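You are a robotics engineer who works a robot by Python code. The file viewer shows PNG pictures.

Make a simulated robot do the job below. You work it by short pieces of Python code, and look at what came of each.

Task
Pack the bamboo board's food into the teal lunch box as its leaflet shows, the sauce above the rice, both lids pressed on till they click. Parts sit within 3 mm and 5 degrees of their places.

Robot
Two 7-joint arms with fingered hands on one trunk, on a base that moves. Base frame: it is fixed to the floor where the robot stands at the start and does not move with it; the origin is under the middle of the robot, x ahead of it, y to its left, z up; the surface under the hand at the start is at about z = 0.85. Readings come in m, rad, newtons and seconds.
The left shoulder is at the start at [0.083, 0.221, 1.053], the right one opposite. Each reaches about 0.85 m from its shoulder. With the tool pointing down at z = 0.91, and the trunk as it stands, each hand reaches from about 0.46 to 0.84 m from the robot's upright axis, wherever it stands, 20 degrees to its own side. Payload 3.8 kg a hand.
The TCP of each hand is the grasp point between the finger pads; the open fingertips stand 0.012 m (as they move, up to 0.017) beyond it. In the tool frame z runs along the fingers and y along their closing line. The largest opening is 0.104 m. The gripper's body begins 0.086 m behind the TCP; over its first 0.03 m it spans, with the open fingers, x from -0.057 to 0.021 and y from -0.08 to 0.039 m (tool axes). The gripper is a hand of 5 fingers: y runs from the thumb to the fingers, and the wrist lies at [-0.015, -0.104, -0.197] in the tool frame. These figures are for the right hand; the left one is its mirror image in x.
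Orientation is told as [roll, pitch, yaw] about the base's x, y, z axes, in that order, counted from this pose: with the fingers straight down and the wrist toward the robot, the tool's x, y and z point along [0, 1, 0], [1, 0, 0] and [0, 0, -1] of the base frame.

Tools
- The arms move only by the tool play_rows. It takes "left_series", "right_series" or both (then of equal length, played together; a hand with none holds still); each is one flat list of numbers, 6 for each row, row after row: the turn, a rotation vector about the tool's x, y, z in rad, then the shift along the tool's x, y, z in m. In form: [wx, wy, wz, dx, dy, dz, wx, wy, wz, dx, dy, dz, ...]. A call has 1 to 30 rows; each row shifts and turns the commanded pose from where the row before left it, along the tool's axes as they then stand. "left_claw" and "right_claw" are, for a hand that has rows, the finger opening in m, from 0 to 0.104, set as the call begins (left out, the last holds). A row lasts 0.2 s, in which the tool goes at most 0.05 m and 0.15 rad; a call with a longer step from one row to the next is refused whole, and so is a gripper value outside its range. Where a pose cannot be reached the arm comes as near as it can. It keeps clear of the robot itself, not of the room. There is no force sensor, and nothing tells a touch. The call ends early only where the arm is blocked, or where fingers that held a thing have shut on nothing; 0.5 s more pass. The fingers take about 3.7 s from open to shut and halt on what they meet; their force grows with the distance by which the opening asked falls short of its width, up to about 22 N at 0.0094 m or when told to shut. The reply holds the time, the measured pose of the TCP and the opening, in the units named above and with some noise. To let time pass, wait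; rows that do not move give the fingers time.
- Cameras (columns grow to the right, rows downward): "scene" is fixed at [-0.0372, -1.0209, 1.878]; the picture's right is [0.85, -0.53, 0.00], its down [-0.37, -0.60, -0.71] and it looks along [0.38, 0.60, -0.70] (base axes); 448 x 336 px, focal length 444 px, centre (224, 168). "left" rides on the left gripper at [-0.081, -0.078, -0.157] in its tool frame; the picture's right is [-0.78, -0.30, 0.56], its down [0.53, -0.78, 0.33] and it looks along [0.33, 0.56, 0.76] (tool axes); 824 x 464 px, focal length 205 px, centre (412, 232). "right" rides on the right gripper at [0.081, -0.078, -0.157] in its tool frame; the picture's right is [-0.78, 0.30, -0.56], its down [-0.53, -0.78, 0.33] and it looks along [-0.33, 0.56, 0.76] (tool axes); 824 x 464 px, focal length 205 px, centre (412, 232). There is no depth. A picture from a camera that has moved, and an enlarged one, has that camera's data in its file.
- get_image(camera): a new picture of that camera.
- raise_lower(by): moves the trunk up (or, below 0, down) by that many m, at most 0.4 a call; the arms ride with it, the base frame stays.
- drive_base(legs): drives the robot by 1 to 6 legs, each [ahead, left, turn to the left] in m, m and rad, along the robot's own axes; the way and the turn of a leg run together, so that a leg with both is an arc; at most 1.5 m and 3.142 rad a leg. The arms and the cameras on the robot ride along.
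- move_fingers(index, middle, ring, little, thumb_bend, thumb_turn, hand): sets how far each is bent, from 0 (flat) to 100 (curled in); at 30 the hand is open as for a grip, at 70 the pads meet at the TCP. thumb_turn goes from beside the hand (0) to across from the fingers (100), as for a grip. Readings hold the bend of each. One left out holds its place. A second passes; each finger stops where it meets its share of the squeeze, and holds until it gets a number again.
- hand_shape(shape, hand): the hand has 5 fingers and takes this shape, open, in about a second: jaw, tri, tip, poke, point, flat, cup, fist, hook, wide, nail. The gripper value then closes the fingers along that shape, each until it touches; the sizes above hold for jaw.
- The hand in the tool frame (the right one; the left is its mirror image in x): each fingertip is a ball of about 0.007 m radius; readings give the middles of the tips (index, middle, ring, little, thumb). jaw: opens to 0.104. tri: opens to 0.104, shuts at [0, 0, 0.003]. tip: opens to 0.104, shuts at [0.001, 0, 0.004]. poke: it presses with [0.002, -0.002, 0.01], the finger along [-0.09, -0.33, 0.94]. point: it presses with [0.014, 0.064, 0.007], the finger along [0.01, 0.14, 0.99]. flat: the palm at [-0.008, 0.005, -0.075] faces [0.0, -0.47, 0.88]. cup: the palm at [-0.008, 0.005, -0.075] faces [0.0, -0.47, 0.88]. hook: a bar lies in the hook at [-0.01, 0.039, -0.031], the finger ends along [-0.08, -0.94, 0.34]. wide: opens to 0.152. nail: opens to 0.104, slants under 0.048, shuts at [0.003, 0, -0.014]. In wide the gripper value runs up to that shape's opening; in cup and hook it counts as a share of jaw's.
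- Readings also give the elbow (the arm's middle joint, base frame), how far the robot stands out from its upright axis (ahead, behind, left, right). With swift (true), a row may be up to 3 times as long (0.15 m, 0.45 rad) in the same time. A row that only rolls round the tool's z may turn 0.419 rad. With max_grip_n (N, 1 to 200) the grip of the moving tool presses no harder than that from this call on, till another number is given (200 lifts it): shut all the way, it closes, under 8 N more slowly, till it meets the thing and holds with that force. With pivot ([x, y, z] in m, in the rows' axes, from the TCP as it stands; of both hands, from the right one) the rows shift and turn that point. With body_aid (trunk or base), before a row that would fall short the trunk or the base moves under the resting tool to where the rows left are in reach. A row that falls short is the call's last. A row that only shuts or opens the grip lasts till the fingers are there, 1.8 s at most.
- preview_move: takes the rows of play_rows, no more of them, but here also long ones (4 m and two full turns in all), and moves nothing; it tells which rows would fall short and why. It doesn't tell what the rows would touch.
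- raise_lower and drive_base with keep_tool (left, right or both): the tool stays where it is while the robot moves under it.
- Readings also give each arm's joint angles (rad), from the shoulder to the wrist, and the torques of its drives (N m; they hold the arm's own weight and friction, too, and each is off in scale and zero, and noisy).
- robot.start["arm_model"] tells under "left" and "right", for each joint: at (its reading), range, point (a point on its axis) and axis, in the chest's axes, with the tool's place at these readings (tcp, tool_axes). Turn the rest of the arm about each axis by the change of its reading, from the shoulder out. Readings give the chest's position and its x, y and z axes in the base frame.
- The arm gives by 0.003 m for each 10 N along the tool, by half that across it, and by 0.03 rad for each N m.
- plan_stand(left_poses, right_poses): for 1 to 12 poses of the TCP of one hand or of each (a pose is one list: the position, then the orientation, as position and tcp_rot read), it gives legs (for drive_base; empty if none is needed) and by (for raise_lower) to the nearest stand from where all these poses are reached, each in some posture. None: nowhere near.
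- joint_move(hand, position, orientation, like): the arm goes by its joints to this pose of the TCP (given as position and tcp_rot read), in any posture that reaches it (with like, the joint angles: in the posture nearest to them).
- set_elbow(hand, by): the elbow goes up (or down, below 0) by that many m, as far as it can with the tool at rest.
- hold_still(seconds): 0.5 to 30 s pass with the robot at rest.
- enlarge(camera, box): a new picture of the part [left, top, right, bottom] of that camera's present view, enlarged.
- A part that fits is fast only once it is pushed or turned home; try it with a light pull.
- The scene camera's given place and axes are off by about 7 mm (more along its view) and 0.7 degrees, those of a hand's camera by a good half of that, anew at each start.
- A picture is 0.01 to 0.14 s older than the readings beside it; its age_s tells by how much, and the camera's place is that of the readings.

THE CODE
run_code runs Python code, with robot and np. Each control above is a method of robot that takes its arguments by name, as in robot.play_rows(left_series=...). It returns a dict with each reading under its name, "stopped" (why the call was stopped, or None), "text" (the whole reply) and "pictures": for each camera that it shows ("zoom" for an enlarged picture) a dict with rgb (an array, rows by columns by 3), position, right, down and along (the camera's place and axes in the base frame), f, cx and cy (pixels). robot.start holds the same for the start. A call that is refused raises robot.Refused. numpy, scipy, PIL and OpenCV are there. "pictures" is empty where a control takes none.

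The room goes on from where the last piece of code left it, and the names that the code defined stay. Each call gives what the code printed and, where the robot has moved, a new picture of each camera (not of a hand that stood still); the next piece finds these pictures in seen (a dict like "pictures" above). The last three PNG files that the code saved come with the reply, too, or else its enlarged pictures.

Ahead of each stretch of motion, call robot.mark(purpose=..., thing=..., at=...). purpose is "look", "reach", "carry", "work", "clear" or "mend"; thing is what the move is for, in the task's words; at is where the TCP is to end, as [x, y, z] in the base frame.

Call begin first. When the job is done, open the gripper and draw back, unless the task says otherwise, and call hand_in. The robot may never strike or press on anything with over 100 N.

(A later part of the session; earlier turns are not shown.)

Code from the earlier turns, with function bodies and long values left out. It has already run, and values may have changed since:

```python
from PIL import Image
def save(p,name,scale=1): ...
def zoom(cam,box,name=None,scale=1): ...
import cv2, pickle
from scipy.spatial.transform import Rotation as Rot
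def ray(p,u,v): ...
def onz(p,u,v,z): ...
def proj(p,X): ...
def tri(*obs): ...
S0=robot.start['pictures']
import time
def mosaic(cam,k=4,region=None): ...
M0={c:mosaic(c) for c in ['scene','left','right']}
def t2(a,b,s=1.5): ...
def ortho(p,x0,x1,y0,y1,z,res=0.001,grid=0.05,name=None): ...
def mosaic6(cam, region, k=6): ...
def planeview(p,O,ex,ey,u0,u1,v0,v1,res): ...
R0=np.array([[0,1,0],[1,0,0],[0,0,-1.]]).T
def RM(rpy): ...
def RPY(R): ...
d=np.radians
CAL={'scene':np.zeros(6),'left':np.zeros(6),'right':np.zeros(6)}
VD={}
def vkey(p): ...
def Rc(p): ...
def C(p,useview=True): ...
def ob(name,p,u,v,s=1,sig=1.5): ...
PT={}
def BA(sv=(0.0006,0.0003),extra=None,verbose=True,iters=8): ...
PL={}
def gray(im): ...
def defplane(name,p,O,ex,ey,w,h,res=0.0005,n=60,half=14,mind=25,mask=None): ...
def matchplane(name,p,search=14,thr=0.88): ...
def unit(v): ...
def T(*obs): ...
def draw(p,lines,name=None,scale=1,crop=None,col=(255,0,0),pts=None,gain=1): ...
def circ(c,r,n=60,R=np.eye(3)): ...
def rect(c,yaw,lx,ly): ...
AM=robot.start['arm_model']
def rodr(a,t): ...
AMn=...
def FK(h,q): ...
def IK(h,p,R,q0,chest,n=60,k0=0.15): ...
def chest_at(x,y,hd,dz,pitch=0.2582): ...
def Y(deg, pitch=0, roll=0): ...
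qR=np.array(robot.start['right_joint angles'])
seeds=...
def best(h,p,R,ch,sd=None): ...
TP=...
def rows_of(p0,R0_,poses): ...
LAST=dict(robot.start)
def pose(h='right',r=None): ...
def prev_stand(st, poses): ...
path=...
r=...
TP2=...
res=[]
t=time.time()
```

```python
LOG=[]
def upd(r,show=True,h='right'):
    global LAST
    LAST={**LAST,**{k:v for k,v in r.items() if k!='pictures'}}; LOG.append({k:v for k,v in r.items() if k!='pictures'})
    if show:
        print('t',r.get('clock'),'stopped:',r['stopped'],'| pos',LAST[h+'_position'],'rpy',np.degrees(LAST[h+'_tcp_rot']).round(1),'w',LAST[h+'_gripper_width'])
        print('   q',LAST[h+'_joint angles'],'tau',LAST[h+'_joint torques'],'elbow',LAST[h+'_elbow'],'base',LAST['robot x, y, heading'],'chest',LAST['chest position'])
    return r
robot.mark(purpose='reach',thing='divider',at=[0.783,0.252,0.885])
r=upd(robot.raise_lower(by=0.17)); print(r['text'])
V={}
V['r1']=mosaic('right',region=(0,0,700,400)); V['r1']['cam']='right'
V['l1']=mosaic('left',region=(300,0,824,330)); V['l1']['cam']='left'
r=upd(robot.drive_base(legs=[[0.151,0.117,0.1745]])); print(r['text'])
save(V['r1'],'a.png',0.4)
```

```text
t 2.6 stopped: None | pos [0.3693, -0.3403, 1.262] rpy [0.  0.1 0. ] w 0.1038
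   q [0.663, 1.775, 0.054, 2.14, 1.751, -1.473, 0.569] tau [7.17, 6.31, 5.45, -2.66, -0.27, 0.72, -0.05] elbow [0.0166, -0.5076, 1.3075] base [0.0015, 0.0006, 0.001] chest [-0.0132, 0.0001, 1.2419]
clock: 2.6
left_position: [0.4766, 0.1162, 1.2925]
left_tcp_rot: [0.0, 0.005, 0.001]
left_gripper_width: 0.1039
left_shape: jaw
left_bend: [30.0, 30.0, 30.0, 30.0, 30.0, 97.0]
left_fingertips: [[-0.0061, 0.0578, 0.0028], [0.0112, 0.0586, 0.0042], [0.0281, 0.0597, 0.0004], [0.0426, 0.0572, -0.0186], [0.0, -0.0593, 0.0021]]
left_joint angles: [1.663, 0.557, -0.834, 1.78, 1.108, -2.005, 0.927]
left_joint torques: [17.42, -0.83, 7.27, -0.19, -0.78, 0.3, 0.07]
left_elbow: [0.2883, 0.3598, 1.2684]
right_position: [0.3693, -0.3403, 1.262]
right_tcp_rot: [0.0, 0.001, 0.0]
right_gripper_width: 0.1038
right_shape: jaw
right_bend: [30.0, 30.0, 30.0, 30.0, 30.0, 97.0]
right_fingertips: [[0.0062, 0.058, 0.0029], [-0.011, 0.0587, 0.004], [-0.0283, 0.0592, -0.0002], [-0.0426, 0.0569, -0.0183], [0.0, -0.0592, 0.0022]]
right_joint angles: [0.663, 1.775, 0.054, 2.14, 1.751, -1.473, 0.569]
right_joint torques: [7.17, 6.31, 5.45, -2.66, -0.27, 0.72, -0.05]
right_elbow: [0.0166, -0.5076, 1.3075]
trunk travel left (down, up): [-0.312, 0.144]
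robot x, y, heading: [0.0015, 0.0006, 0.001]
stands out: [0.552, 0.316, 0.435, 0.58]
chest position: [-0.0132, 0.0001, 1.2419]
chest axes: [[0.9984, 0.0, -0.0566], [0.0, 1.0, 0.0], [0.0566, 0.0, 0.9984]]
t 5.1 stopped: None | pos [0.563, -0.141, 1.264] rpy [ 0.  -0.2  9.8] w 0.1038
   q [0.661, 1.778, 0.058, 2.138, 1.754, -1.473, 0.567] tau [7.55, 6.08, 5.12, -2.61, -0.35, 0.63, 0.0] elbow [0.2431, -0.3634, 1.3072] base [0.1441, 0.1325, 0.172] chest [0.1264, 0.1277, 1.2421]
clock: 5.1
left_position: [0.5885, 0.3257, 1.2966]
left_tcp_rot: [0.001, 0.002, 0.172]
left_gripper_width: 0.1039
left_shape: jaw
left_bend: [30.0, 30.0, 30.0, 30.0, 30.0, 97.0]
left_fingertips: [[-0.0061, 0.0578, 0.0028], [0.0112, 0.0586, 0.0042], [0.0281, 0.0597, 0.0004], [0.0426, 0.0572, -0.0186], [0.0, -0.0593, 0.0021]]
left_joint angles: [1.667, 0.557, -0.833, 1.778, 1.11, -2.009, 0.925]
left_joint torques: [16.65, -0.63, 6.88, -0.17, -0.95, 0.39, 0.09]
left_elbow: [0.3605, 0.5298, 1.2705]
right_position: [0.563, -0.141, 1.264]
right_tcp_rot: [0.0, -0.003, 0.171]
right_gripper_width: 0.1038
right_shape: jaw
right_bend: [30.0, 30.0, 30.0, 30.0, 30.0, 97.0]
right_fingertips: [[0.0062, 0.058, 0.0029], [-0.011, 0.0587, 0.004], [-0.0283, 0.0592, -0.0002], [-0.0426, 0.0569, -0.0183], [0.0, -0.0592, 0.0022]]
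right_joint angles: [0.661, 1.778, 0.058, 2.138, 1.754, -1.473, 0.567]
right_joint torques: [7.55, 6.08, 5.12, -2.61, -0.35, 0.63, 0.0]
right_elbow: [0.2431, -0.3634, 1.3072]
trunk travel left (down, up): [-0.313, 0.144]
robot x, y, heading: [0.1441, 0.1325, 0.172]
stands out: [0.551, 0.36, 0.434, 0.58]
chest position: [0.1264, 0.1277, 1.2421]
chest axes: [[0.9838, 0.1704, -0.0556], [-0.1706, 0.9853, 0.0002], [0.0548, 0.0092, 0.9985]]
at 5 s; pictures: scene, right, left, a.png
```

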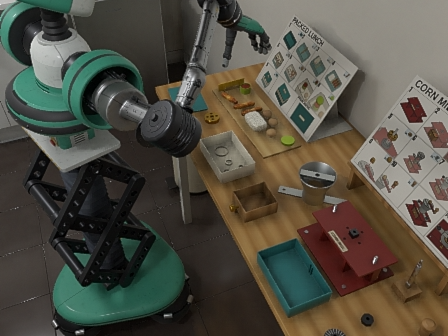

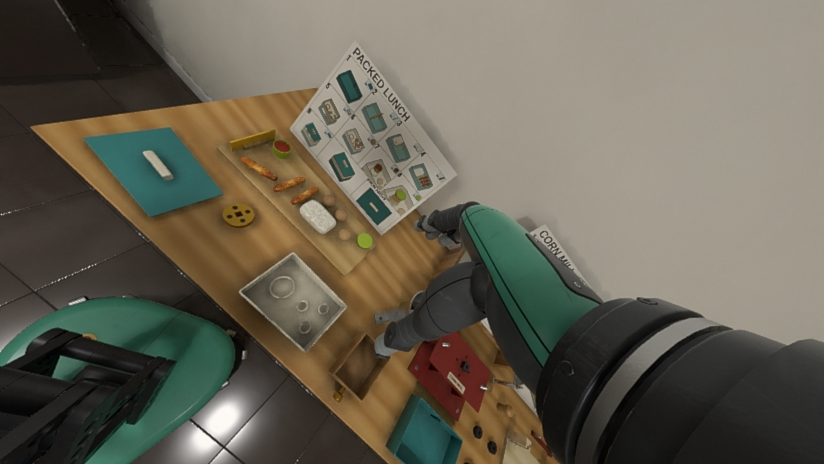

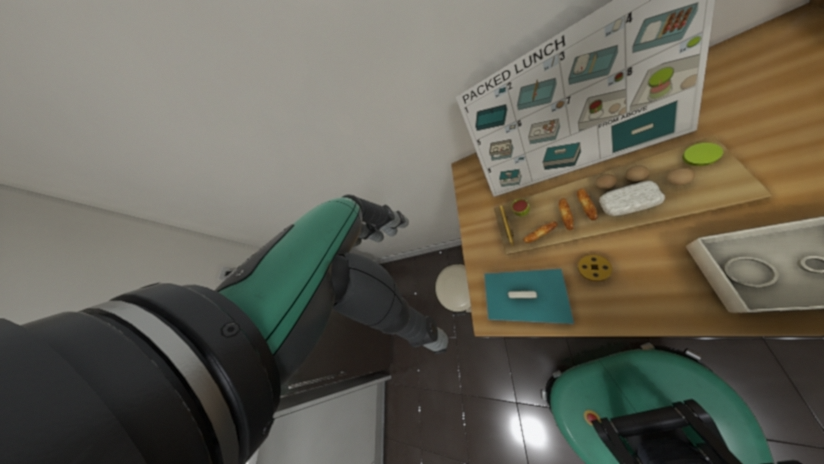

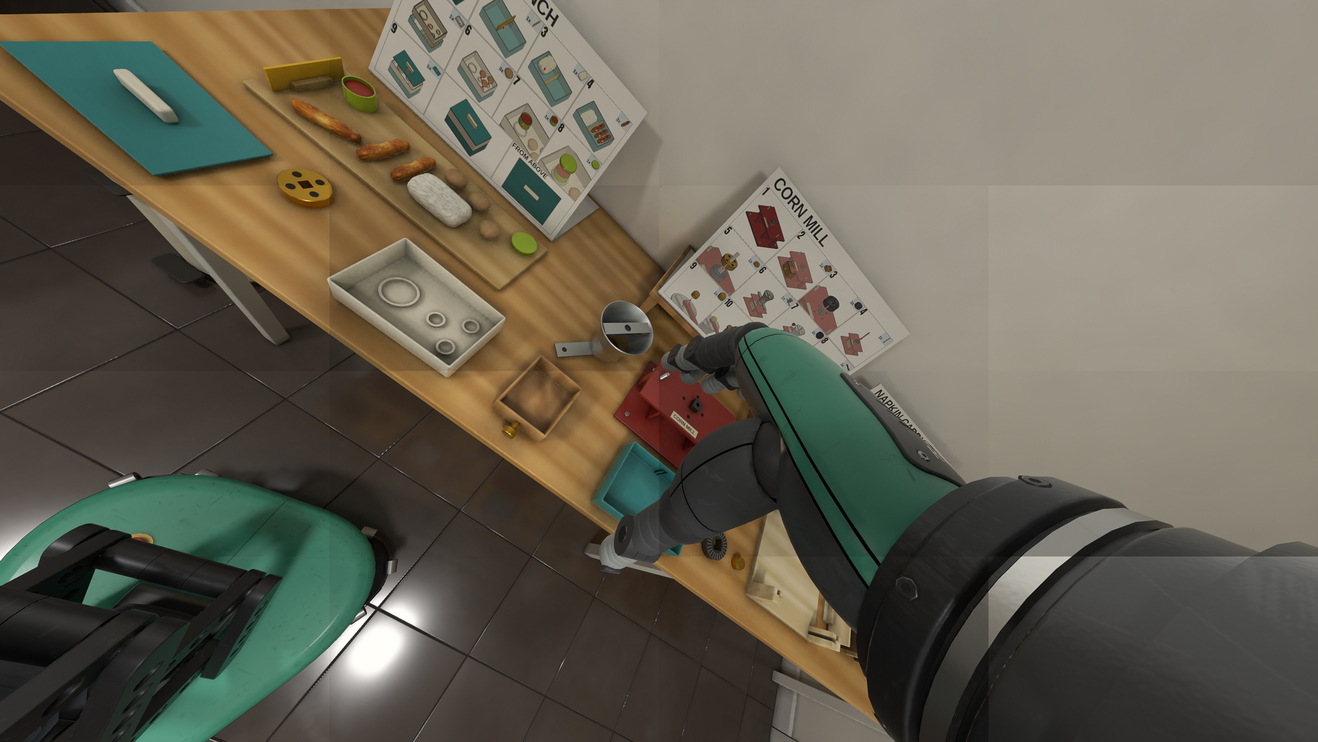

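```python
V['r2']=mosaic('right',region=(0,0,600,464)); V['r2']['cam']='right'
V['l2']=mosaic('left',region=(420,0,824,340)); V['l2']['cam']='left'
def addview(p): return {n:matchplane(n,p) for n in PL}
for k in V: print(k,addview(V[k]))
BA(sv=(0.0015,0.0005))
for k in V: print(k,addview(V[k]))
BA(sv=(0.0015,0.0005))
for k,v in VD.items(): print(k[0],(v*1000).round(2))
for n in ['tFL','tNR','bFL','bNR','glid','divF','lidFR','g+x','redT']: print(n,PT[n])
for k,i in [('r1',0),('r2',1)]:
    p,R=pose('right',LOG[i]); print(R.T@(V[k]['position']-p),R.T@V[k]['along'],R.T@V[k]['right'])
p,R=pose('right',robot.start); print(R.T@(S0['right']['position']-p),R.T@S0['right']['along'],R.T@S0['right']['right'])
def chest(): return np.array(LAST['chest position']),np.array(LAST['chest axes']).T
for k,(p,yw) in TP2.items():
    q,e,mg,el=best('right',p,Y(yw),chest()); print('  ',k,q.round(2),'err %.3f mg %.2f'%(e,mg),el.round(2))
print(robot.preview_move(right_series=rows_of(*pose(),path))['text'])
ortho(C(V['l2']),0.66,0.88,-0.18,0.30,0.867,res=0.00033,grid=0.02,name='a.png')
ortho(C(V['r2']),0.66,0.88,-0.18,0.30,0.867,res=0.00033,grid=0.02,name='b.png');
```

```text
r1 {'L': 66, 'G': 4, 'C': 12, 'M': 60}
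l1 {'L': 90, 'G': 4, 'C': 0, 'M': 3}
r2 {'L': 90, 'G': 4, 'C': 12, 'M': 4}
l2 {'L': 90, 'G': 4, 'C': 0, 'M': 0}
scene [11.1 -5.  -1.7 -2.3  2.3  8.8] sd [1.4 2.1 1.9 2.9 2.5 3.1]
left [ 2.8  1.3  0.2  2.5 -1.  -0.1] sd [2.2 1.6 1.9 1.9 1.9 2. ]
right [-0.  -0.3 -0.8  1.5 -3.3 -0.3] sd [1.8 2.2 1.8 2.  1.9 2. ]
obs 868 views 6 median 0.11 view rms [0.98 1.15 0.56 0.3  0.39 0.24] bad []
r1 {'L': 66, 'G': 4, 'C': 12, 'M': 60}
l1 {'L': 90, 'G': 4, 'C': 0, 'M': 3}
r2 {'L': 90, 'G': 4, 'C': 12, 'M': 4}
l2 {'L': 90, 'G': 0, 'C': 0, 'M': 0}
scene [11.1 -4.9 -1.8 -2.3  2.3  8.8] sd [1.4 2.1 1.9 2.9 2.5 3.1]
left [ 2.8  1.3  0.2  2.5 -1.  -0.1] sd [2.2 1.6 1.9 1.9 1.9 2. ]
right [-0.1 -0.2 -0.8  1.5 -3.3 -0.3] sd [1.8 2.2 1.8 2.  1.9 2. ]
obs 868 views 6 median 0.11 view rms [0.97 1.15 0.56 0.29 0.39 0.24] bad []
left [-0.33  1.28 -0.33  0.24  0.16 -0.28]
right [ 1.32 -1.42  0.83 -0.14 -0.53 -0.3 ]
left [ 0.59 -1.54  0.72 -0.34 -0.13  0.04]
left [-0.    0.38 -0.37  0.16 -0.06  0.24]
right [ 0.48  1.32 -0.31  0.47  0.72  0.33]
right [-1.8   0.08 -0.6  -0.28 -0.28 -0.04]
tFL [ 0.6106 -0.0202  0.9018]
tNR [ 0.4701 -0.1794  0.9018]
bFL [ 0.5162 -0.4941  0.8953]
bNR [ 0.3721 -0.6497  0.8953]
glid [ 0.7674 -0.1338  0.8704]
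divF [0.8351 0.2401 0.8947]
lidFR [0.633  0.1809 0.8596]
g+x [0.6316 0.1179 0.8669]
redT [ 0.7144 -0.4791  0.9165]
[ 0.0833 -0.0774 -0.1578] [-0.3338  0.556   0.7612] [-0.7766  0.2955 -0.5564]
[ 0.0804 -0.079  -0.1574] [-0.332   0.5568  0.7615] [-0.7766  0.2969 -0.5556]
[ 0.0813 -0.0786 -0.1571] [-0.3351  0.556   0.7606] [-0.7758  0.2953 -0.5576]
   div [ 1.33 -0.16 -1.09  0.09  1.64 -1.04 -1.24] err 0.027 mg 0.06 [0.46 0.04 1.17]
   cup [ 1.25  0.19 -1.39  0.83  0.86 -0.84  0.62] err 0.000 mg 0.59 [ 0.48 -0.06  1.14]
   lid [ 1.23  0.06 -1.66  1.41  0.57 -1.59  1.86] err 0.000 mg 0.42 [ 0.47 -0.03  1.13]
   lidhi [ 1.53  0.08 -1.73  1.54  0.87 -1.62  1.93] err 0.000 mg 0.39 [ 0.49 -0.03  1.21]
   box [ 0.76  1.77 -1.58  1.22  1.23 -0.77  1.78] err 0.000 mg 0.80 [ 0.23 -0.37  1.26]
   boxr [ 1.07  2.03 -1.51  1.8   1.03 -1.23  1.93] err 0.000 mg 0.53 [ 0.16 -0.37  1.3 ]
   top [-0.49  0.78  1.35  1.4   1.16 -1.44 -0.66] err 0.000 mg 0.57 [ 0.15 -0.32  1.08]
   tray [ 0.8   1.5  -1.38  2.38  0.34 -1.1   1.59] err 0.000 mg 0.13 [ 0.29 -0.36  1.21]
   trayhi [ 0.9   1.6  -1.22  2.48  0.61 -1.17  1.45] err 0.000 mg 0.03 [ 0.27 -0.37  1.23]
right hand would fall short: row 3, 4 (row 3: the arm is stretched; short by 0.074 m and 0.0 rad; another posture of the arm reaches the last pose; with body_aid the robot looks for a place from which the rows are in reach)
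right fingertips at the last pose, as now bent (base frame): [[0.428, -0.704, 0.858], [0.411, -0.703, 0.857], [0.394, -0.7, 0.861], [0.379, -0.696, 0.88], [0.44, -0.588, 0.859]]
at 5 s; pictures: scene, a.png, b.png
```

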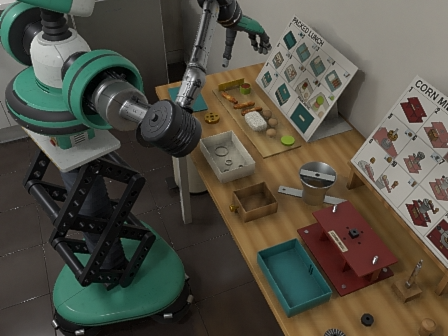

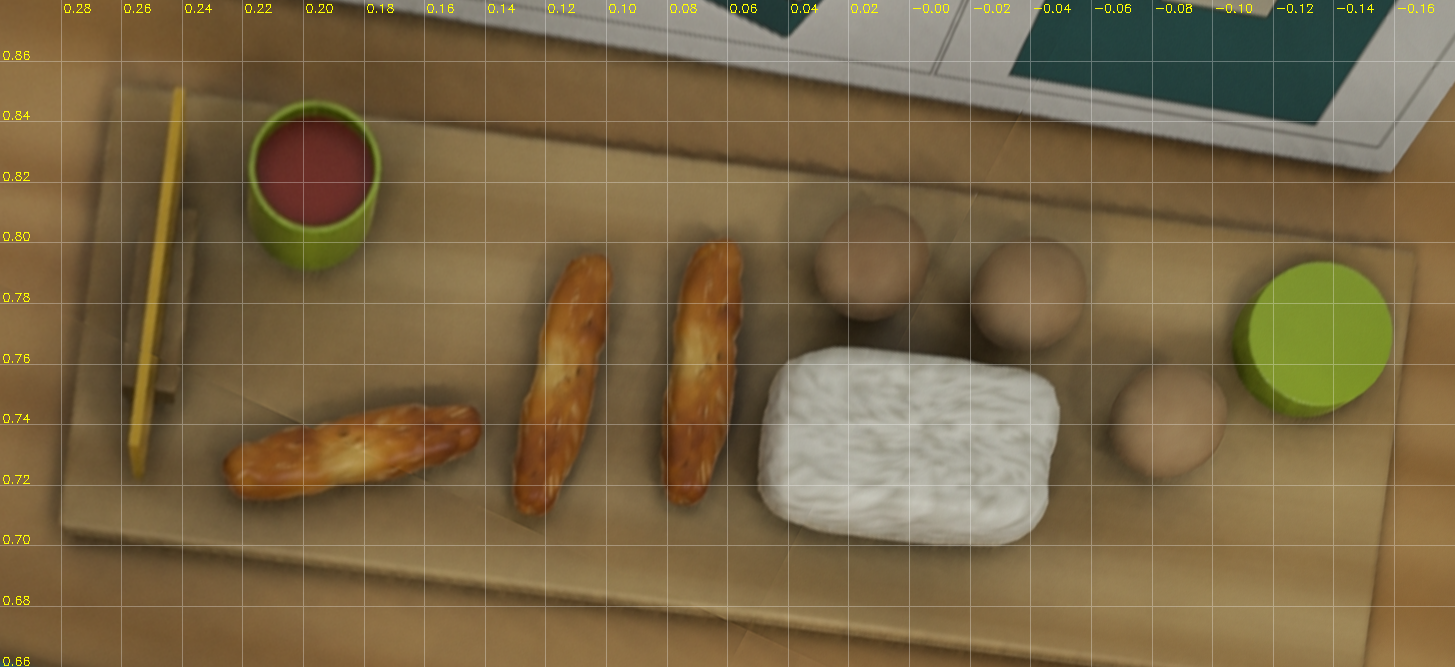

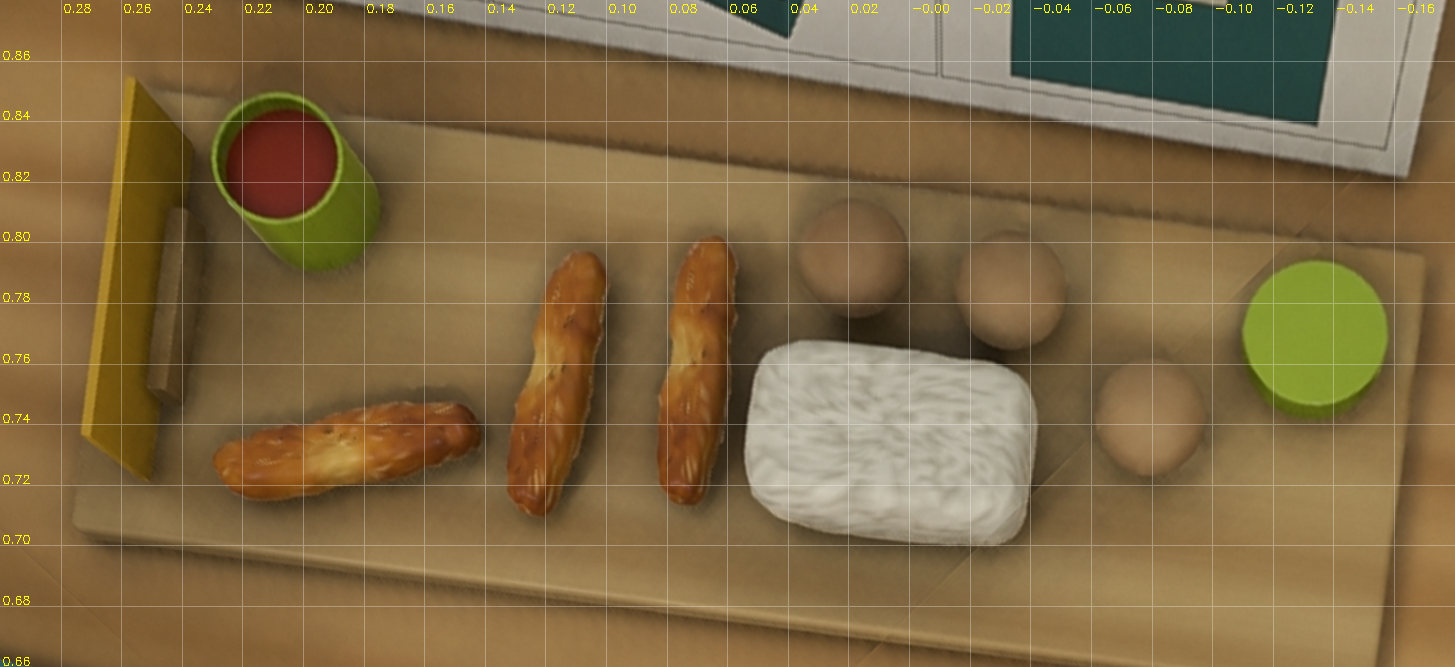

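```python
dzn=LAST['chest position'][2]-1.0625
path=[([0.68,0.0,1.1],Y(40)),([0.783,0.252,0.96],Y(83)),([0.783,0.252,0.88],Y(83)),([0.783,0.252,0.97],Y(83)),([0.74,0.05,1.02],Y(35)),([0.67,-0.2,1.05],Y(-15)),([0.56,-0.44,1.03],Y(-60)),([0.444,-0.576,0.96],Y(-99)),([0.444,-0.576,0.875],Y(-99)),([0.451,-0.53,0.865],Y(-99)),([0.432,-0.645,0.86],Y(-99))]
def chest_move(x,y,hd):
    x0,y0,h0=LAST['robot x, y, heading']; cp,cR=chest(); Rz=Rot.from_euler('z',d(hd)-h0).as_matrix()
    return Rz@(cp-[x0,y0,0])+[x,y,0],Rz@cR
for st in [(0.178,0.142,22),(0.18,0.13,24),(0.17,0.14,20)]:
    print(st,prev_stand(st+(dzn,),path)['text'][:200])
    for k,(p,yw) in {**TP2,'box81':([0.44,-0.6,0.865],81)}.items():
        q,e,mg,el=best('right',p,Y(yw),chest_move(*st)); print('  ',k,q.round(2),'err %.3f mg %.2f'%(e,mg),el.round(2))
```

```text
(0.178, 0.142, 22) every row is in reach
right fingertips at the last pose, as now bent (base frame): [[0.21, -0.748, 0.858], [0.194, -0.743, 0.857], [0.178, -0.736, 0.861], [0.165, -0.729, 0.88], [0.247, -0.636, 0.859]
   div [ 1.1   0.52 -1.13  1.07  1.5  -0.96 -0.7 ] err 0.000 mg 0.92 [ 0.55 -0.08  1.12]
   cup [ 1.13  0.67 -1.33  1.4   0.7  -0.98  0.93] err 0.000 mg 1.02 [ 0.54 -0.12  1.13]
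   lid [ 1.3   0.33 -1.75  1.73  0.66 -1.69  2.12] err 0.000 mg 0.32 [ 0.56 -0.02  1.14]
   lidhi [ 1.65  0.32 -1.86  1.84  0.99 -1.67  2.2 ] err 0.000 mg 0.34 [ 0.57 -0.01  1.24]
   box [-0.41  0.57  1.43  1.25  0.09 -1.26  0.81] err 0.000 mg 0.74 [ 0.26 -0.26  1.03]
   boxr [-0.44  0.4   1.39  1.87  0.08 -1.71  0.9 ] err 0.000 mg 0.30 [ 0.22 -0.23  1.01]
   top [-0.65  0.6   1.77  1.33  1.15 -1.55 -0.84] err 0.000 mg 0.46 [ 0.21 -0.29  1.07]
   tray [-0.84  0.23  0.42  2.51  0.15 -1.18  0.54] err 0.053 mg 0.00 [ 0.12 -0.2   1.04]
   trayhi [-0.75  0.27  0.59  2.51  0.33 -1.46  0.52] err 0.165 mg 0.00 [ 0.15 -0.21  1.03]
   box81 [-0.54  1.28  0.14  0.04  2.29 -1.81 -2.72] err 0.078 mg 0.01 [ 0.37 -0.32  1.16]
(0.18, 0.13, 24) every row is in reach
right fingertips at the last pose, as now bent (base frame): [[0.181, -0.737, 0.858], [0.165, -0.732, 0.857], [0.149, -0.725, 0.861], [0.136, -0.717, 0.88], [0.221, -0.627, 0.859
   div [ 1.09  0.55 -1.13  1.11  1.49 -0.95 -0.66] err 0.000 mg 0.96 [ 0.56 -0.09  1.12]
   cup [ 1.13  0.7  -1.33  1.42  0.69 -1.    0.97] err 0.000 mg 1.01 [ 0.55 -0.13  1.13]
   lid [ 1.31  0.32 -1.76  1.71  0.68 -1.7   2.15] err 0.000 mg 0.31 [ 0.56 -0.02  1.15]
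   lidhi [ 1.67  0.32 -1.87  1.83  1.01 -1.67  2.23] err 0.000 mg 0.34 [ 0.58 -0.01  1.24]
   box [-0.43  0.51  1.48  1.31  0.08 -1.28  0.8 ] err 0.000 mg 0.72 [ 0.26 -0.26  1.03]
   boxr [-0.45  0.34  1.44  1.92  0.07 -1.72  0.88] err 0.000 mg 0.29 [ 0.23 -0.23  1.01]
   top [-0.68  0.54  1.8   1.38  1.17 -1.56 -0.83] err 0.000 mg 0.45 [ 0.21 -0.29  1.07]
   tray [-0.87  0.18  0.41  2.51  0.11 -1.17  0.55] err 0.075 mg 0.00 [ 0.12 -0.21  1.05]
   trayhi [-0.78  0.2   0.58  2.51  0.28 -1.45  0.51] err 0.200 mg 0.00 [ 0.14 -0.21  1.03]
   box81 [-0.91  1.24  0.31  0.21  2.5  -1.77 -2.68] err 0.064 mg 0.18 [ 0.35 -0.34  1.17]
(0.17, 0.14, 20) every row is in reach
right fingertips at the last pose, as now bent (base frame): [[0.249, -0.744, 0.858], [0.233, -0.74, 0.857], [0.217, -0.734, 0.861], [0.203, -0.727, 0.88], [0.282, -0.632, 0.859]
   div [ 1.14  0.43 -1.14  0.95  1.53 -0.98 -0.77] err 0.000 mg 0.83 [ 0.53 -0.07  1.12]
   cup [ 1.15  0.6  -1.34  1.31  0.72 -0.96  0.88] err 0.000 mg 1.00 [ 0.53 -0.11  1.13]
   lid [ 1.29  0.29 -1.73  1.67  0.64 -1.67  2.07] err 0.000 mg 0.33 [ 0.54 -0.02  1.14]
   lidhi [ 1.63  0.29 -1.84  1.79  0.97 -1.66  2.15] err 0.000 mg 0.35 [ 0.56 -0.02  1.23]
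   box [-0.38  0.6   1.35  1.25  0.09 -1.28  0.85] err 0.000 mg 0.73 [ 0.25 -0.27  1.03]
   boxr [-0.43  0.44  1.32  1.87  0.08 -1.72  0.94] err 0.000 mg 0.28 [ 0.21 -0.24  1.01]
   top [-0.62  0.63  1.7   1.35  1.15 -1.53 -0.81] err 0.000 mg 0.47 [ 0.2  -0.29  1.07]
   tray [-0.79  0.37  0.37  2.51  0.15 -1.21  0.64] err 0.026 mg 0.00 [ 0.13 -0.23  1.04]
   trayhi [-0.7   0.45  0.53  2.51  0.35 -1.47  0.63] err 0.126 mg 0.00 [ 0.17 -0.25  1.04]
   box81 [-0.78  1.32  0.11  0.26  2.57 -1.73 -2.62] err 0.074 mg 0.23 [ 0.33 -0.34  1.17]
at 5 s; pictures: scene
```

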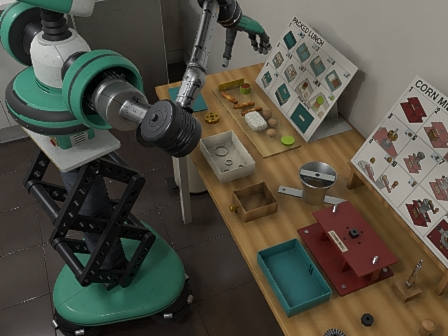

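```python
from scipy.interpolate import PchipInterpolator
def ypr(R):
    # inverse of Y
    a=Rot.from_matrix(R0.T@R).as_euler('ZXY',degrees=True); return np.array([-a[0],a[1],a[2]])
assert np.allclose(ypr(Y(30,10,-5)),[30,10,-5])
CMD={}
def sync(h='right',a=1.0):
    p,R=pose(h)
    if a>=1 or h not in CMD: CMD[h]=(p,R); return
    p0,R0_=CMD[h]; CMD[h]=(p0+a*(p-p0),R0_@Rot.from_rotvec(a*Rot.from_matrix(R0_.T@R).as_rotvec()).as_matrix())
def plan(wps,h='right',v=0.045,w=0.14,v0=0.012,v1=0.008,acc=0.012):
    p0,Rs=CMD[h]; K=[np.r_[p0,ypr(Rs)]]
    for p,o in wps:
        o=K[-1][3:] if o is None else (np.r_[o,0,0] if np.isscalar(o) else (ypr(o) if np.ndim(o)==2 else np.array(o,float)))
        K.append(np.r_[p,o])
    K=np.array(K,float); K[:,3]=np.degrees(np.unwrap(np.radians(K[:,3])))
    def dist(A): return np.maximum(np.linalg.norm(np.diff(A[:,:3],axis=0),axis=1),np.radians(np.linalg.norm(np.diff(A[:,3:],axis=0),axis=1))*v/w)
    s=np.r_[0,np.cumsum(dist(K)+1e-7)]; f=PchipInterpolator(s,K); u=np.linspace(0,s[-1],600); S=np.r_[0,np.cumsum(dist(f(u))+1e-12)]
    vel=np.minimum(v,np.minimum(np.sqrt(min(v0,v)**2+2*acc*S),np.sqrt(min(v1,v)**2+2*acc*(S[-1]-S))))
    tt=np.r_[0,np.cumsum(np.diff(S)/((vel[1:]+vel[:-1])/2))]; n=max(1,int(np.ceil(tt[-1])))
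    A=f(np.interp(np.linspace(0,tt[-1],n+1)[1:],tt,u))
    return [(a[:3],Y(*a[3:])) for a in A]
def play(poses,h='right',claw=None,show=True,check=True,**kw):
    r=None
    if check:
        sub=poses if len(poses)<=30 else poses[::-1][::2][::-1]
        t=robot.preview_move(**{h+'_series':rows_of(*CMD[h],sub)})['text']
        if not t.startswith('every row'): raise Exception(t)
    for i in range(0,len(poses),30):
        ch=poses[i:i+30]; a={h+'_series':rows_of(*CMD[h],ch)}
        if claw is not None and i==0: a[h+'_claw']=claw
        r=upd(robot.play_rows(**a,**kw),show,h); CMD[h]=(np.array(ch[-1][0]),ch[-1][1])
        if r['stopped']: print(r['text']); sync(h); raise Exception('stopped: %s'%r['stopped'])
    if show:
        p,R=pose(h); print('   rows',len(poses),'meas-cmd mm',((p-CMD[h][0])*1000).round(1),'deg',(ypr(R)-ypr(CMD[h][1])).round(2))
    return r
def go(wps,h='right',claw=None,v=0.045,w=0.14,v0=0.012,v1=0.008,acc=0.012,**kw): return play(plan(wps,h,v,w,v0,v1,acc),h,claw,**kw)
def grip(c,n=1,h='right',**kw):
    r=play([CMD[h]]*n,h,c,check=False,**kw); print('   bend',LAST[h+'_bend'],'tips',LAST[h+'_fingertips']); return r
MS=[]
def snap(name,cam='right',k=4,region=None,match=True):
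    p=mosaic(cam,k,region); p['cam']=cam; p['read']=dict(LAST); V[name]=p
    if cam=='right':
        t,R=pose(cam); MS.append((R.T@(p['position']-t),R.T@Rc(p)))
    if match and cam!='scene': print(name,addview(p))
    return p
for pp,rr in [(V['r1'],LOG[0]),(V['r2'],LOG[1]),(S0['right'],robot.start)]:
    t,R=pose('right',rr); MS.append((R.T@(pp['position']-t),R.T@Rc(pp))); pp['read']=rr
V['s1']=mosaic6('scene',[150,65,345,325])
r=upd(robot.drive_base(legs=[[0.027,0.0,0.177]]))
sync()
snap('r3',region=(0,0,600,464)); snap('l3','left',region=(420,0,824,464))
go([([0.70,0.03,1.04],55)],claw=0.03);
```

```text
t 6.8 stopped: None | pos [0.6285, -0.0567, 1.264] rpy [ 0.  -0.1 19.9] w 0.1038
   q [0.661, 1.778, 0.058, 2.138, 1.754, -1.473, 0.567] tau [7.77, 6.18, 5.1, -2.71, -0.39, 0.63, 0.01] elbow [0.3535, -0.3344, 1.3068] base [0.1683, 0.1386, 0.346] chest [0.1544, 0.1326, 1.2405]
r3 {'L': 84, 'G': 4, 'C': 0, 'M': 15}
l3 {'L': 44, 'G': 0, 'C': 0, 'M': 0}
t 8.9 stopped: None | pos [0.6996, 0.03, 1.0398] rpy [-0.1  0.3 54.8] w 0.0286
   q [0.607, 1.283, -0.442, 2.0, 1.44, -1.147, -0.066] tau [12.64, 5.93, 6.58, 0.49, 0.04, 0.81, 0.03] elbow [0.4286, -0.295, 1.1717] base [0.1683, 0.1386, 0.346] chest [0.1541, 0.1318, 1.242]
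   rows 8 meas-cmd mm [-0.4  0.  -0.2] deg [-0.17  0.29 -0.06]
at 9 s; pictures: scene, right, left, 217_zoom.png, 218_zoom.png, 219_zoom.png
```

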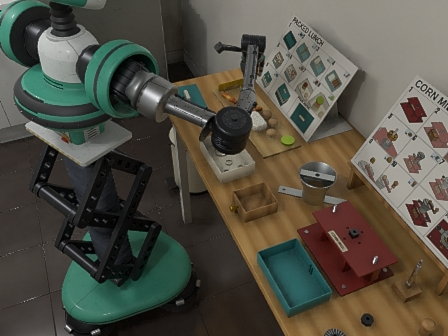

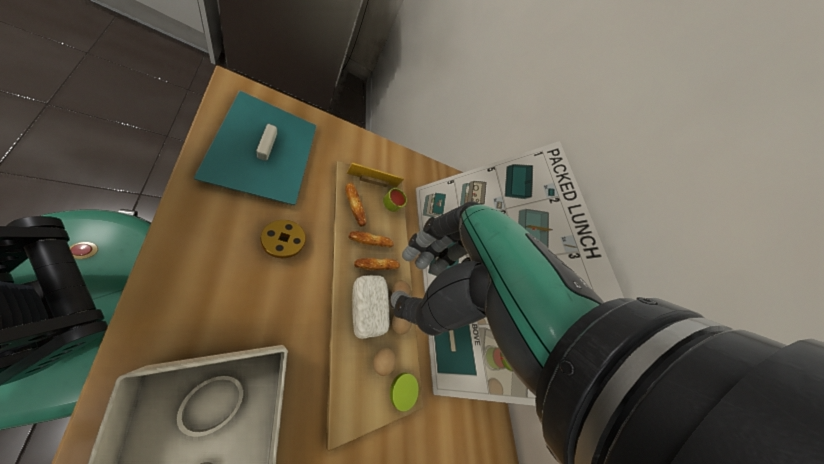

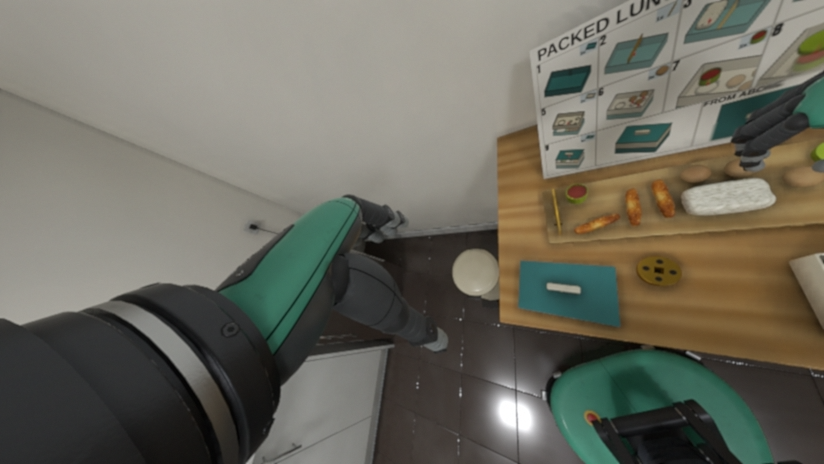

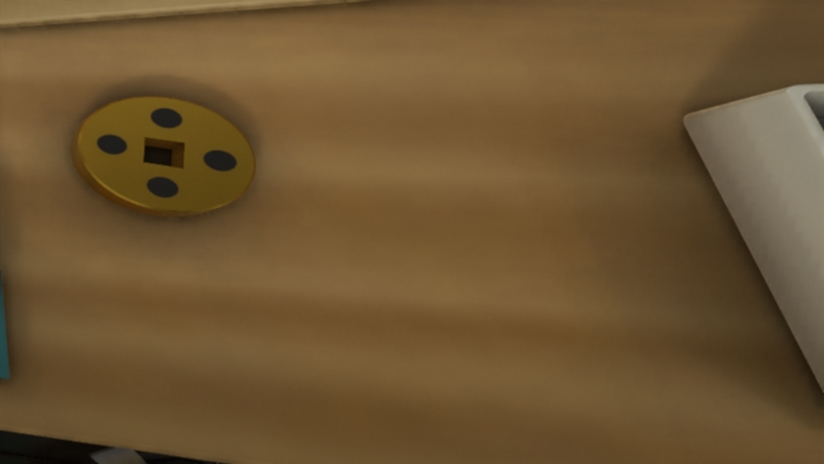

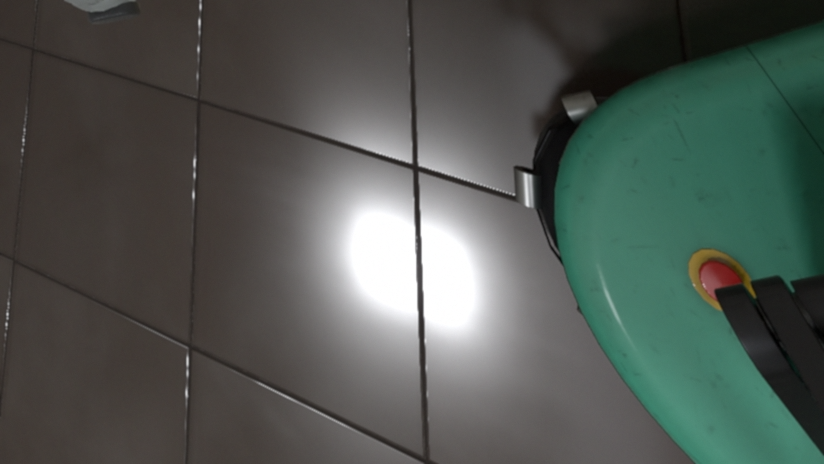

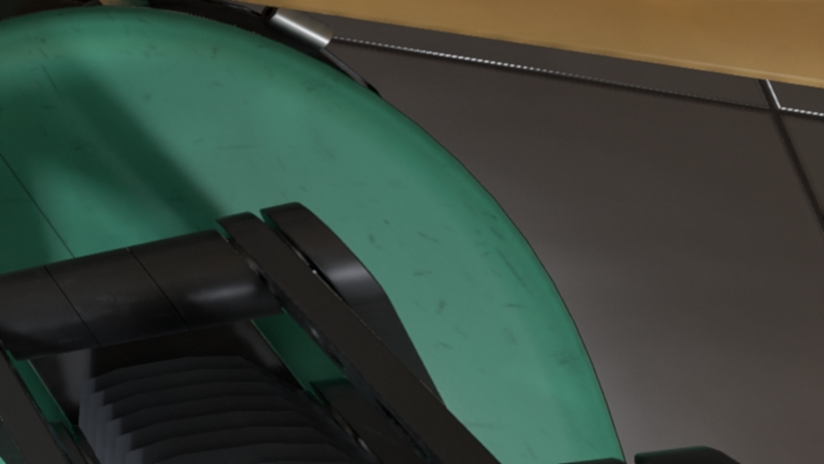

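```python
snap('r4',region=(0,0,618,464))
BA(sv=(0.0015,0.0008))
for n in ['tFL','tNR','bFL','bNR','glid','divF','lidFR','g+x','redT']: print(n,PT[n])
print(np.array([m[0] for m in MS]))
print(LAST['right_fingertips'],LAST['right_bend'])
def crop(p,X,half,out=400,lines=None,gain=1.0):
    # a virtual camera that looks straight at X, up = base z (or x when looking down)
    pc=C(p); a=unit(np.array(X)-pc['position']); D=np.linalg.norm(np.array(X)-pc['position'])
    rt_=unit(np.cross(a,[0,0,1.])); dn=np.cross(a,rt_)
    q=dict(position=pc['position'],right=rt_,down=dn,along=a,f=out/2/half*D,cx=out/2,cy=out/2,cam=p['cam'],pos0=p.get('pos0',p['position']),al0=p.get('al0',p['along']))
    U,W=np.meshgrid(np.arange(out)+0.5,np.arange(out)+0.5)
    P=pc['position']+a+(U[...,None]-out/2)/q['f']*rt_+(W[...,None]-out/2)/q['f']*dn
    uv=proj(pc,P.reshape(-1,3)).reshape(out,out,2).astype(np.float32)
    q['rgb']=np.clip(cv2.remap(p['rgb'],uv[...,0]-0.5,uv[...,1]-0.5,cv2.INTER_CUBIC)*gain,0,255).astype(np.uint8); q['src']=p
    return q
def sheet(ps,lines=(),name='a.png',nc=3):
    ims=[draw(p,lines) if isinstance(p,dict) else p for p in ps]
    while len(ims)%nc and len(ims)>nc: ims.append(ims[0]*0)
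    Image.fromarray(np.vstack([np.hstack(ims[i:i+nc]) for i in range(0,len(ims),nc)])).save(name)
cs=[crop(V[k],[0.78,0.247,0.88],0.07,500) for k in ['r4','l3','s1']]; sheet(cs)
ortho(C(V['r4']),0.68,0.84,-0.17,0.27,0.868,res=0.0003,grid=0.02,name='b.png');
```

```text
r4 {'L': 51, 'G': 4, 'C': 0, 'M': 0}
scene [10.1 -5.7 -0.6 -0.8  0.2 10.1] sd [1.1 1.8 1.7 2.6 2.3 3. ]
left [ 1.4  2.2  0.8  0.5 -1.9  2.3] sd [1.9 1.4 1.8 1.5 1.3 1.7]
right [-1.6 -1.2 -1.3  0.9 -5.6  0.4] sd [1.5 1.6 1.7 1.5 1.3 1.7]
obs 1070 views 9 median 0.11 view rms [0.94 0.96 0.77 0.5  0.41 0.47] bad []
tFL [ 0.6122 -0.0188  0.9009]
tNR [ 0.4716 -0.178   0.9009]
bFL [ 0.5175 -0.4929  0.8946]
bNR [ 0.3734 -0.6486  0.8946]
glid [ 0.769  -0.1325  0.869 ]
divF [0.8369 0.2418 0.8931]
lidFR [0.6346 0.1825 0.8584]
g+x [0.6332 0.1195 0.8657]
redT [ 0.716  -0.4779  0.9153]
[[ 0.0833 -0.0774 -0.1578]
 [ 0.0804 -0.079  -0.1574]
 [ 0.0813 -0.0786 -0.1571]
 [ 0.0812 -0.0763 -0.1568]
 [ 0.0788 -0.0775 -0.1574]]
[[0.0063, 0.0217, 0.004], [-0.0114, 0.0222, 0.004], [-0.0274, 0.0232, -0.0001], [-0.0424, 0.0249, -0.0124], [0.0006, -0.021, 0.0026]] [58.0, 58.0, 58.0, 58.0, 58.0, 100.0]
at 9 s; pictures: a.png, b.png
```

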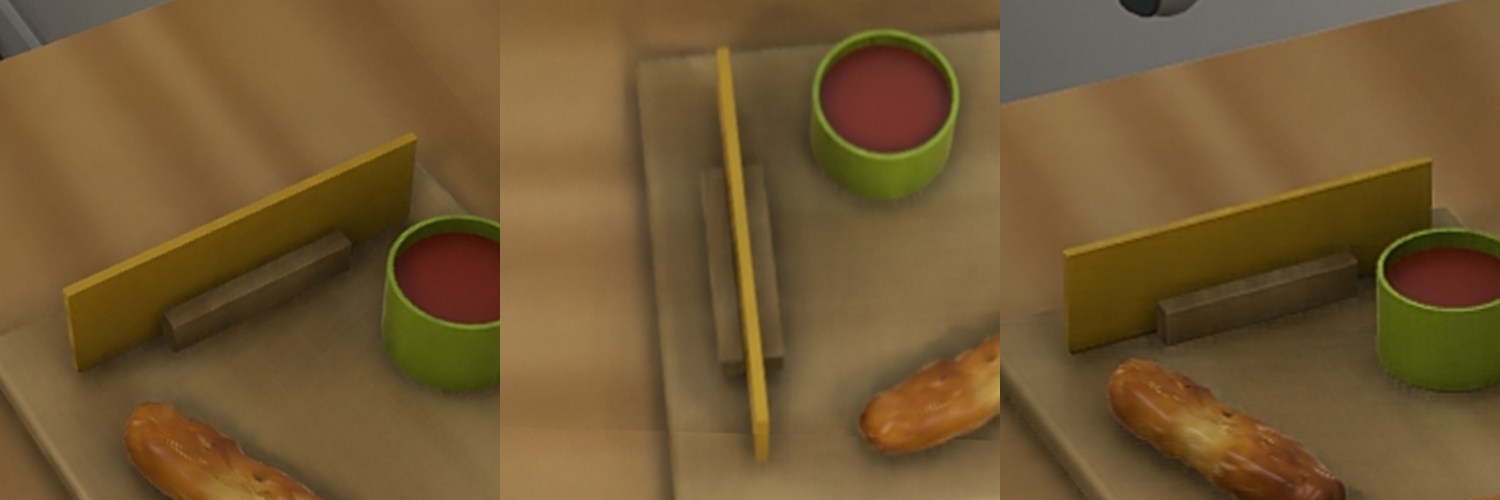

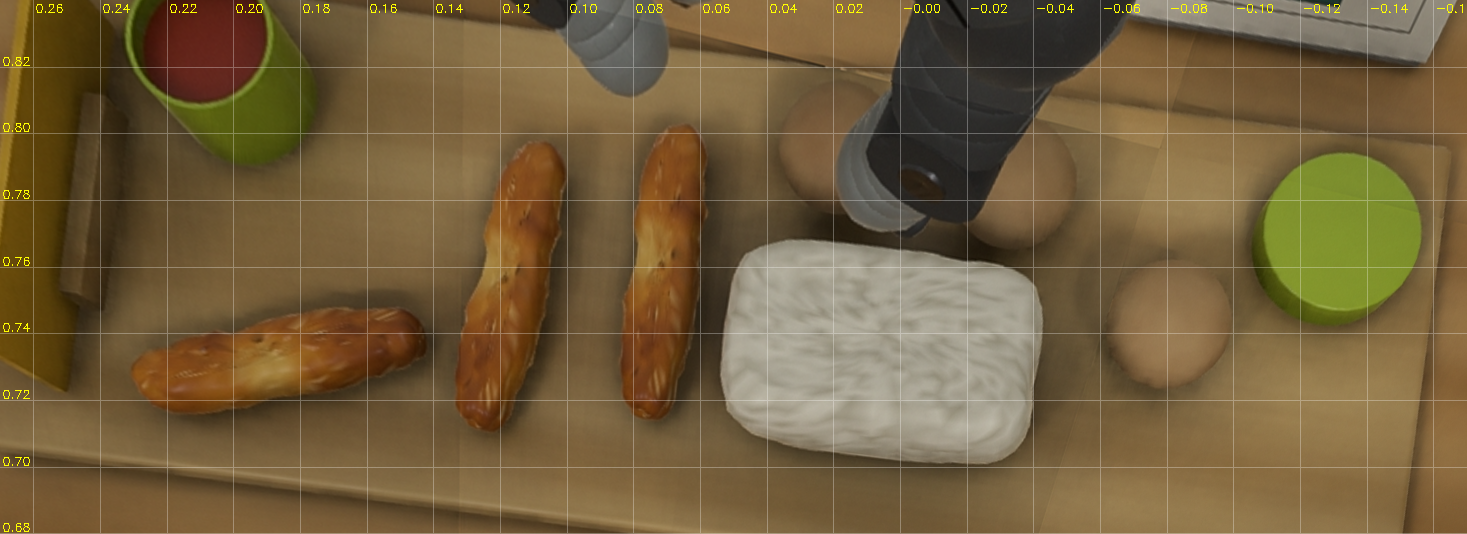

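```python
def obc(name,q,u,v,sig=1.0):
    # observation picked in a crop
    o,dr=ray(q,u,v); p=q['src']; uv=proj(C(p),C(p)['position']+dr)[0]; ob(name,p,*uv,1,sig*max(0.5,p['f']/q['f']))
for n,uv in {'dTN':[(68,295),(768-500,420),(1069-1000,255)],'dTF':[(417,138),(729-500,47),(1432-1000,161)],'dBN':[(80,371),(768-500,460),(1072-1000,353)],'rail':[(170,325),(782-500,356),(1166-1000,311)]}.items():
    for q,a in zip(cs,uv): obc(n,q,*a,1.5)
BA(sv=(0.0015,0.0008))
for n in ['dTN','dTF','dBN','rail']: print(n,PT[n])
print(np.linalg.norm(PT['dTF']-PT['dTN']),np.degrees(np.arctan2(*(PT['dTF']-PT['dTN'])[1::-1])))
def mount(cal=True):
    Rm=Rot.from_matrix([m[1] for m in MS]).mean().as_matrix(); tm=np.array([0.081,-0.078,-0.157])
    c=CAL['right']*(1 if cal else 0); return tm+Rm@c[3:],Rm@Rot.from_rotvec(c[:3]).as_matrix()
def intool(p,cal=True):
    q=dict(p); q['pos0']=p['position']; q['al0']=p['along']; t,R=mount(cal); q['position']=t; q['right'],q['down'],q['along']=R.T; return q
def ball(c,r,campos):
    a=unit(np.array(c)-campos); u=unit(np.cross(a,[0.3,0.2,1])); return circ(c,r,40,np.stack([u,np.cross(a,u),a],1))
ims=[]
for p,rd in [(V['r4'],LAST),(M0['right'],robot.start)]:
  for cal in [False,True]:
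    q=intool(p,cal); ims.append(draw(q,[[ball(c,0.007,q['position']) for c in rd['right_fingertips']]],crop=(1480,830,1830,1450),gain=1.4))
sheet(ims,nc=4)
```

```text
scene [10.1 -5.9 -0.5 -0.5 -0.1 10.2] sd [1.1 1.8 1.7 2.6 2.3 3. ]
left [ 1.4  2.3  0.8  0.4 -2.   2.4] sd [1.9 1.4 1.8 1.5 1.3 1.7]
right [-1.6 -1.2 -1.3  0.9 -5.6  0.5] sd [1.5 1.6 1.7 1.5 1.3 1.7]
obs 1082 views 9 median 0.11 view rms [0.95 0.95 0.76 0.52 0.42 0.48] bad []
dTN [0.7251 0.2549 0.8938]
dTF [0.8366 0.2401 0.8941]
dBN [0.7254 0.2546 0.8614]
rail [0.7501 0.2449 0.8719]
0.11245570261329232 -7.546880491785161
at 9 s; pictures: a.png
```

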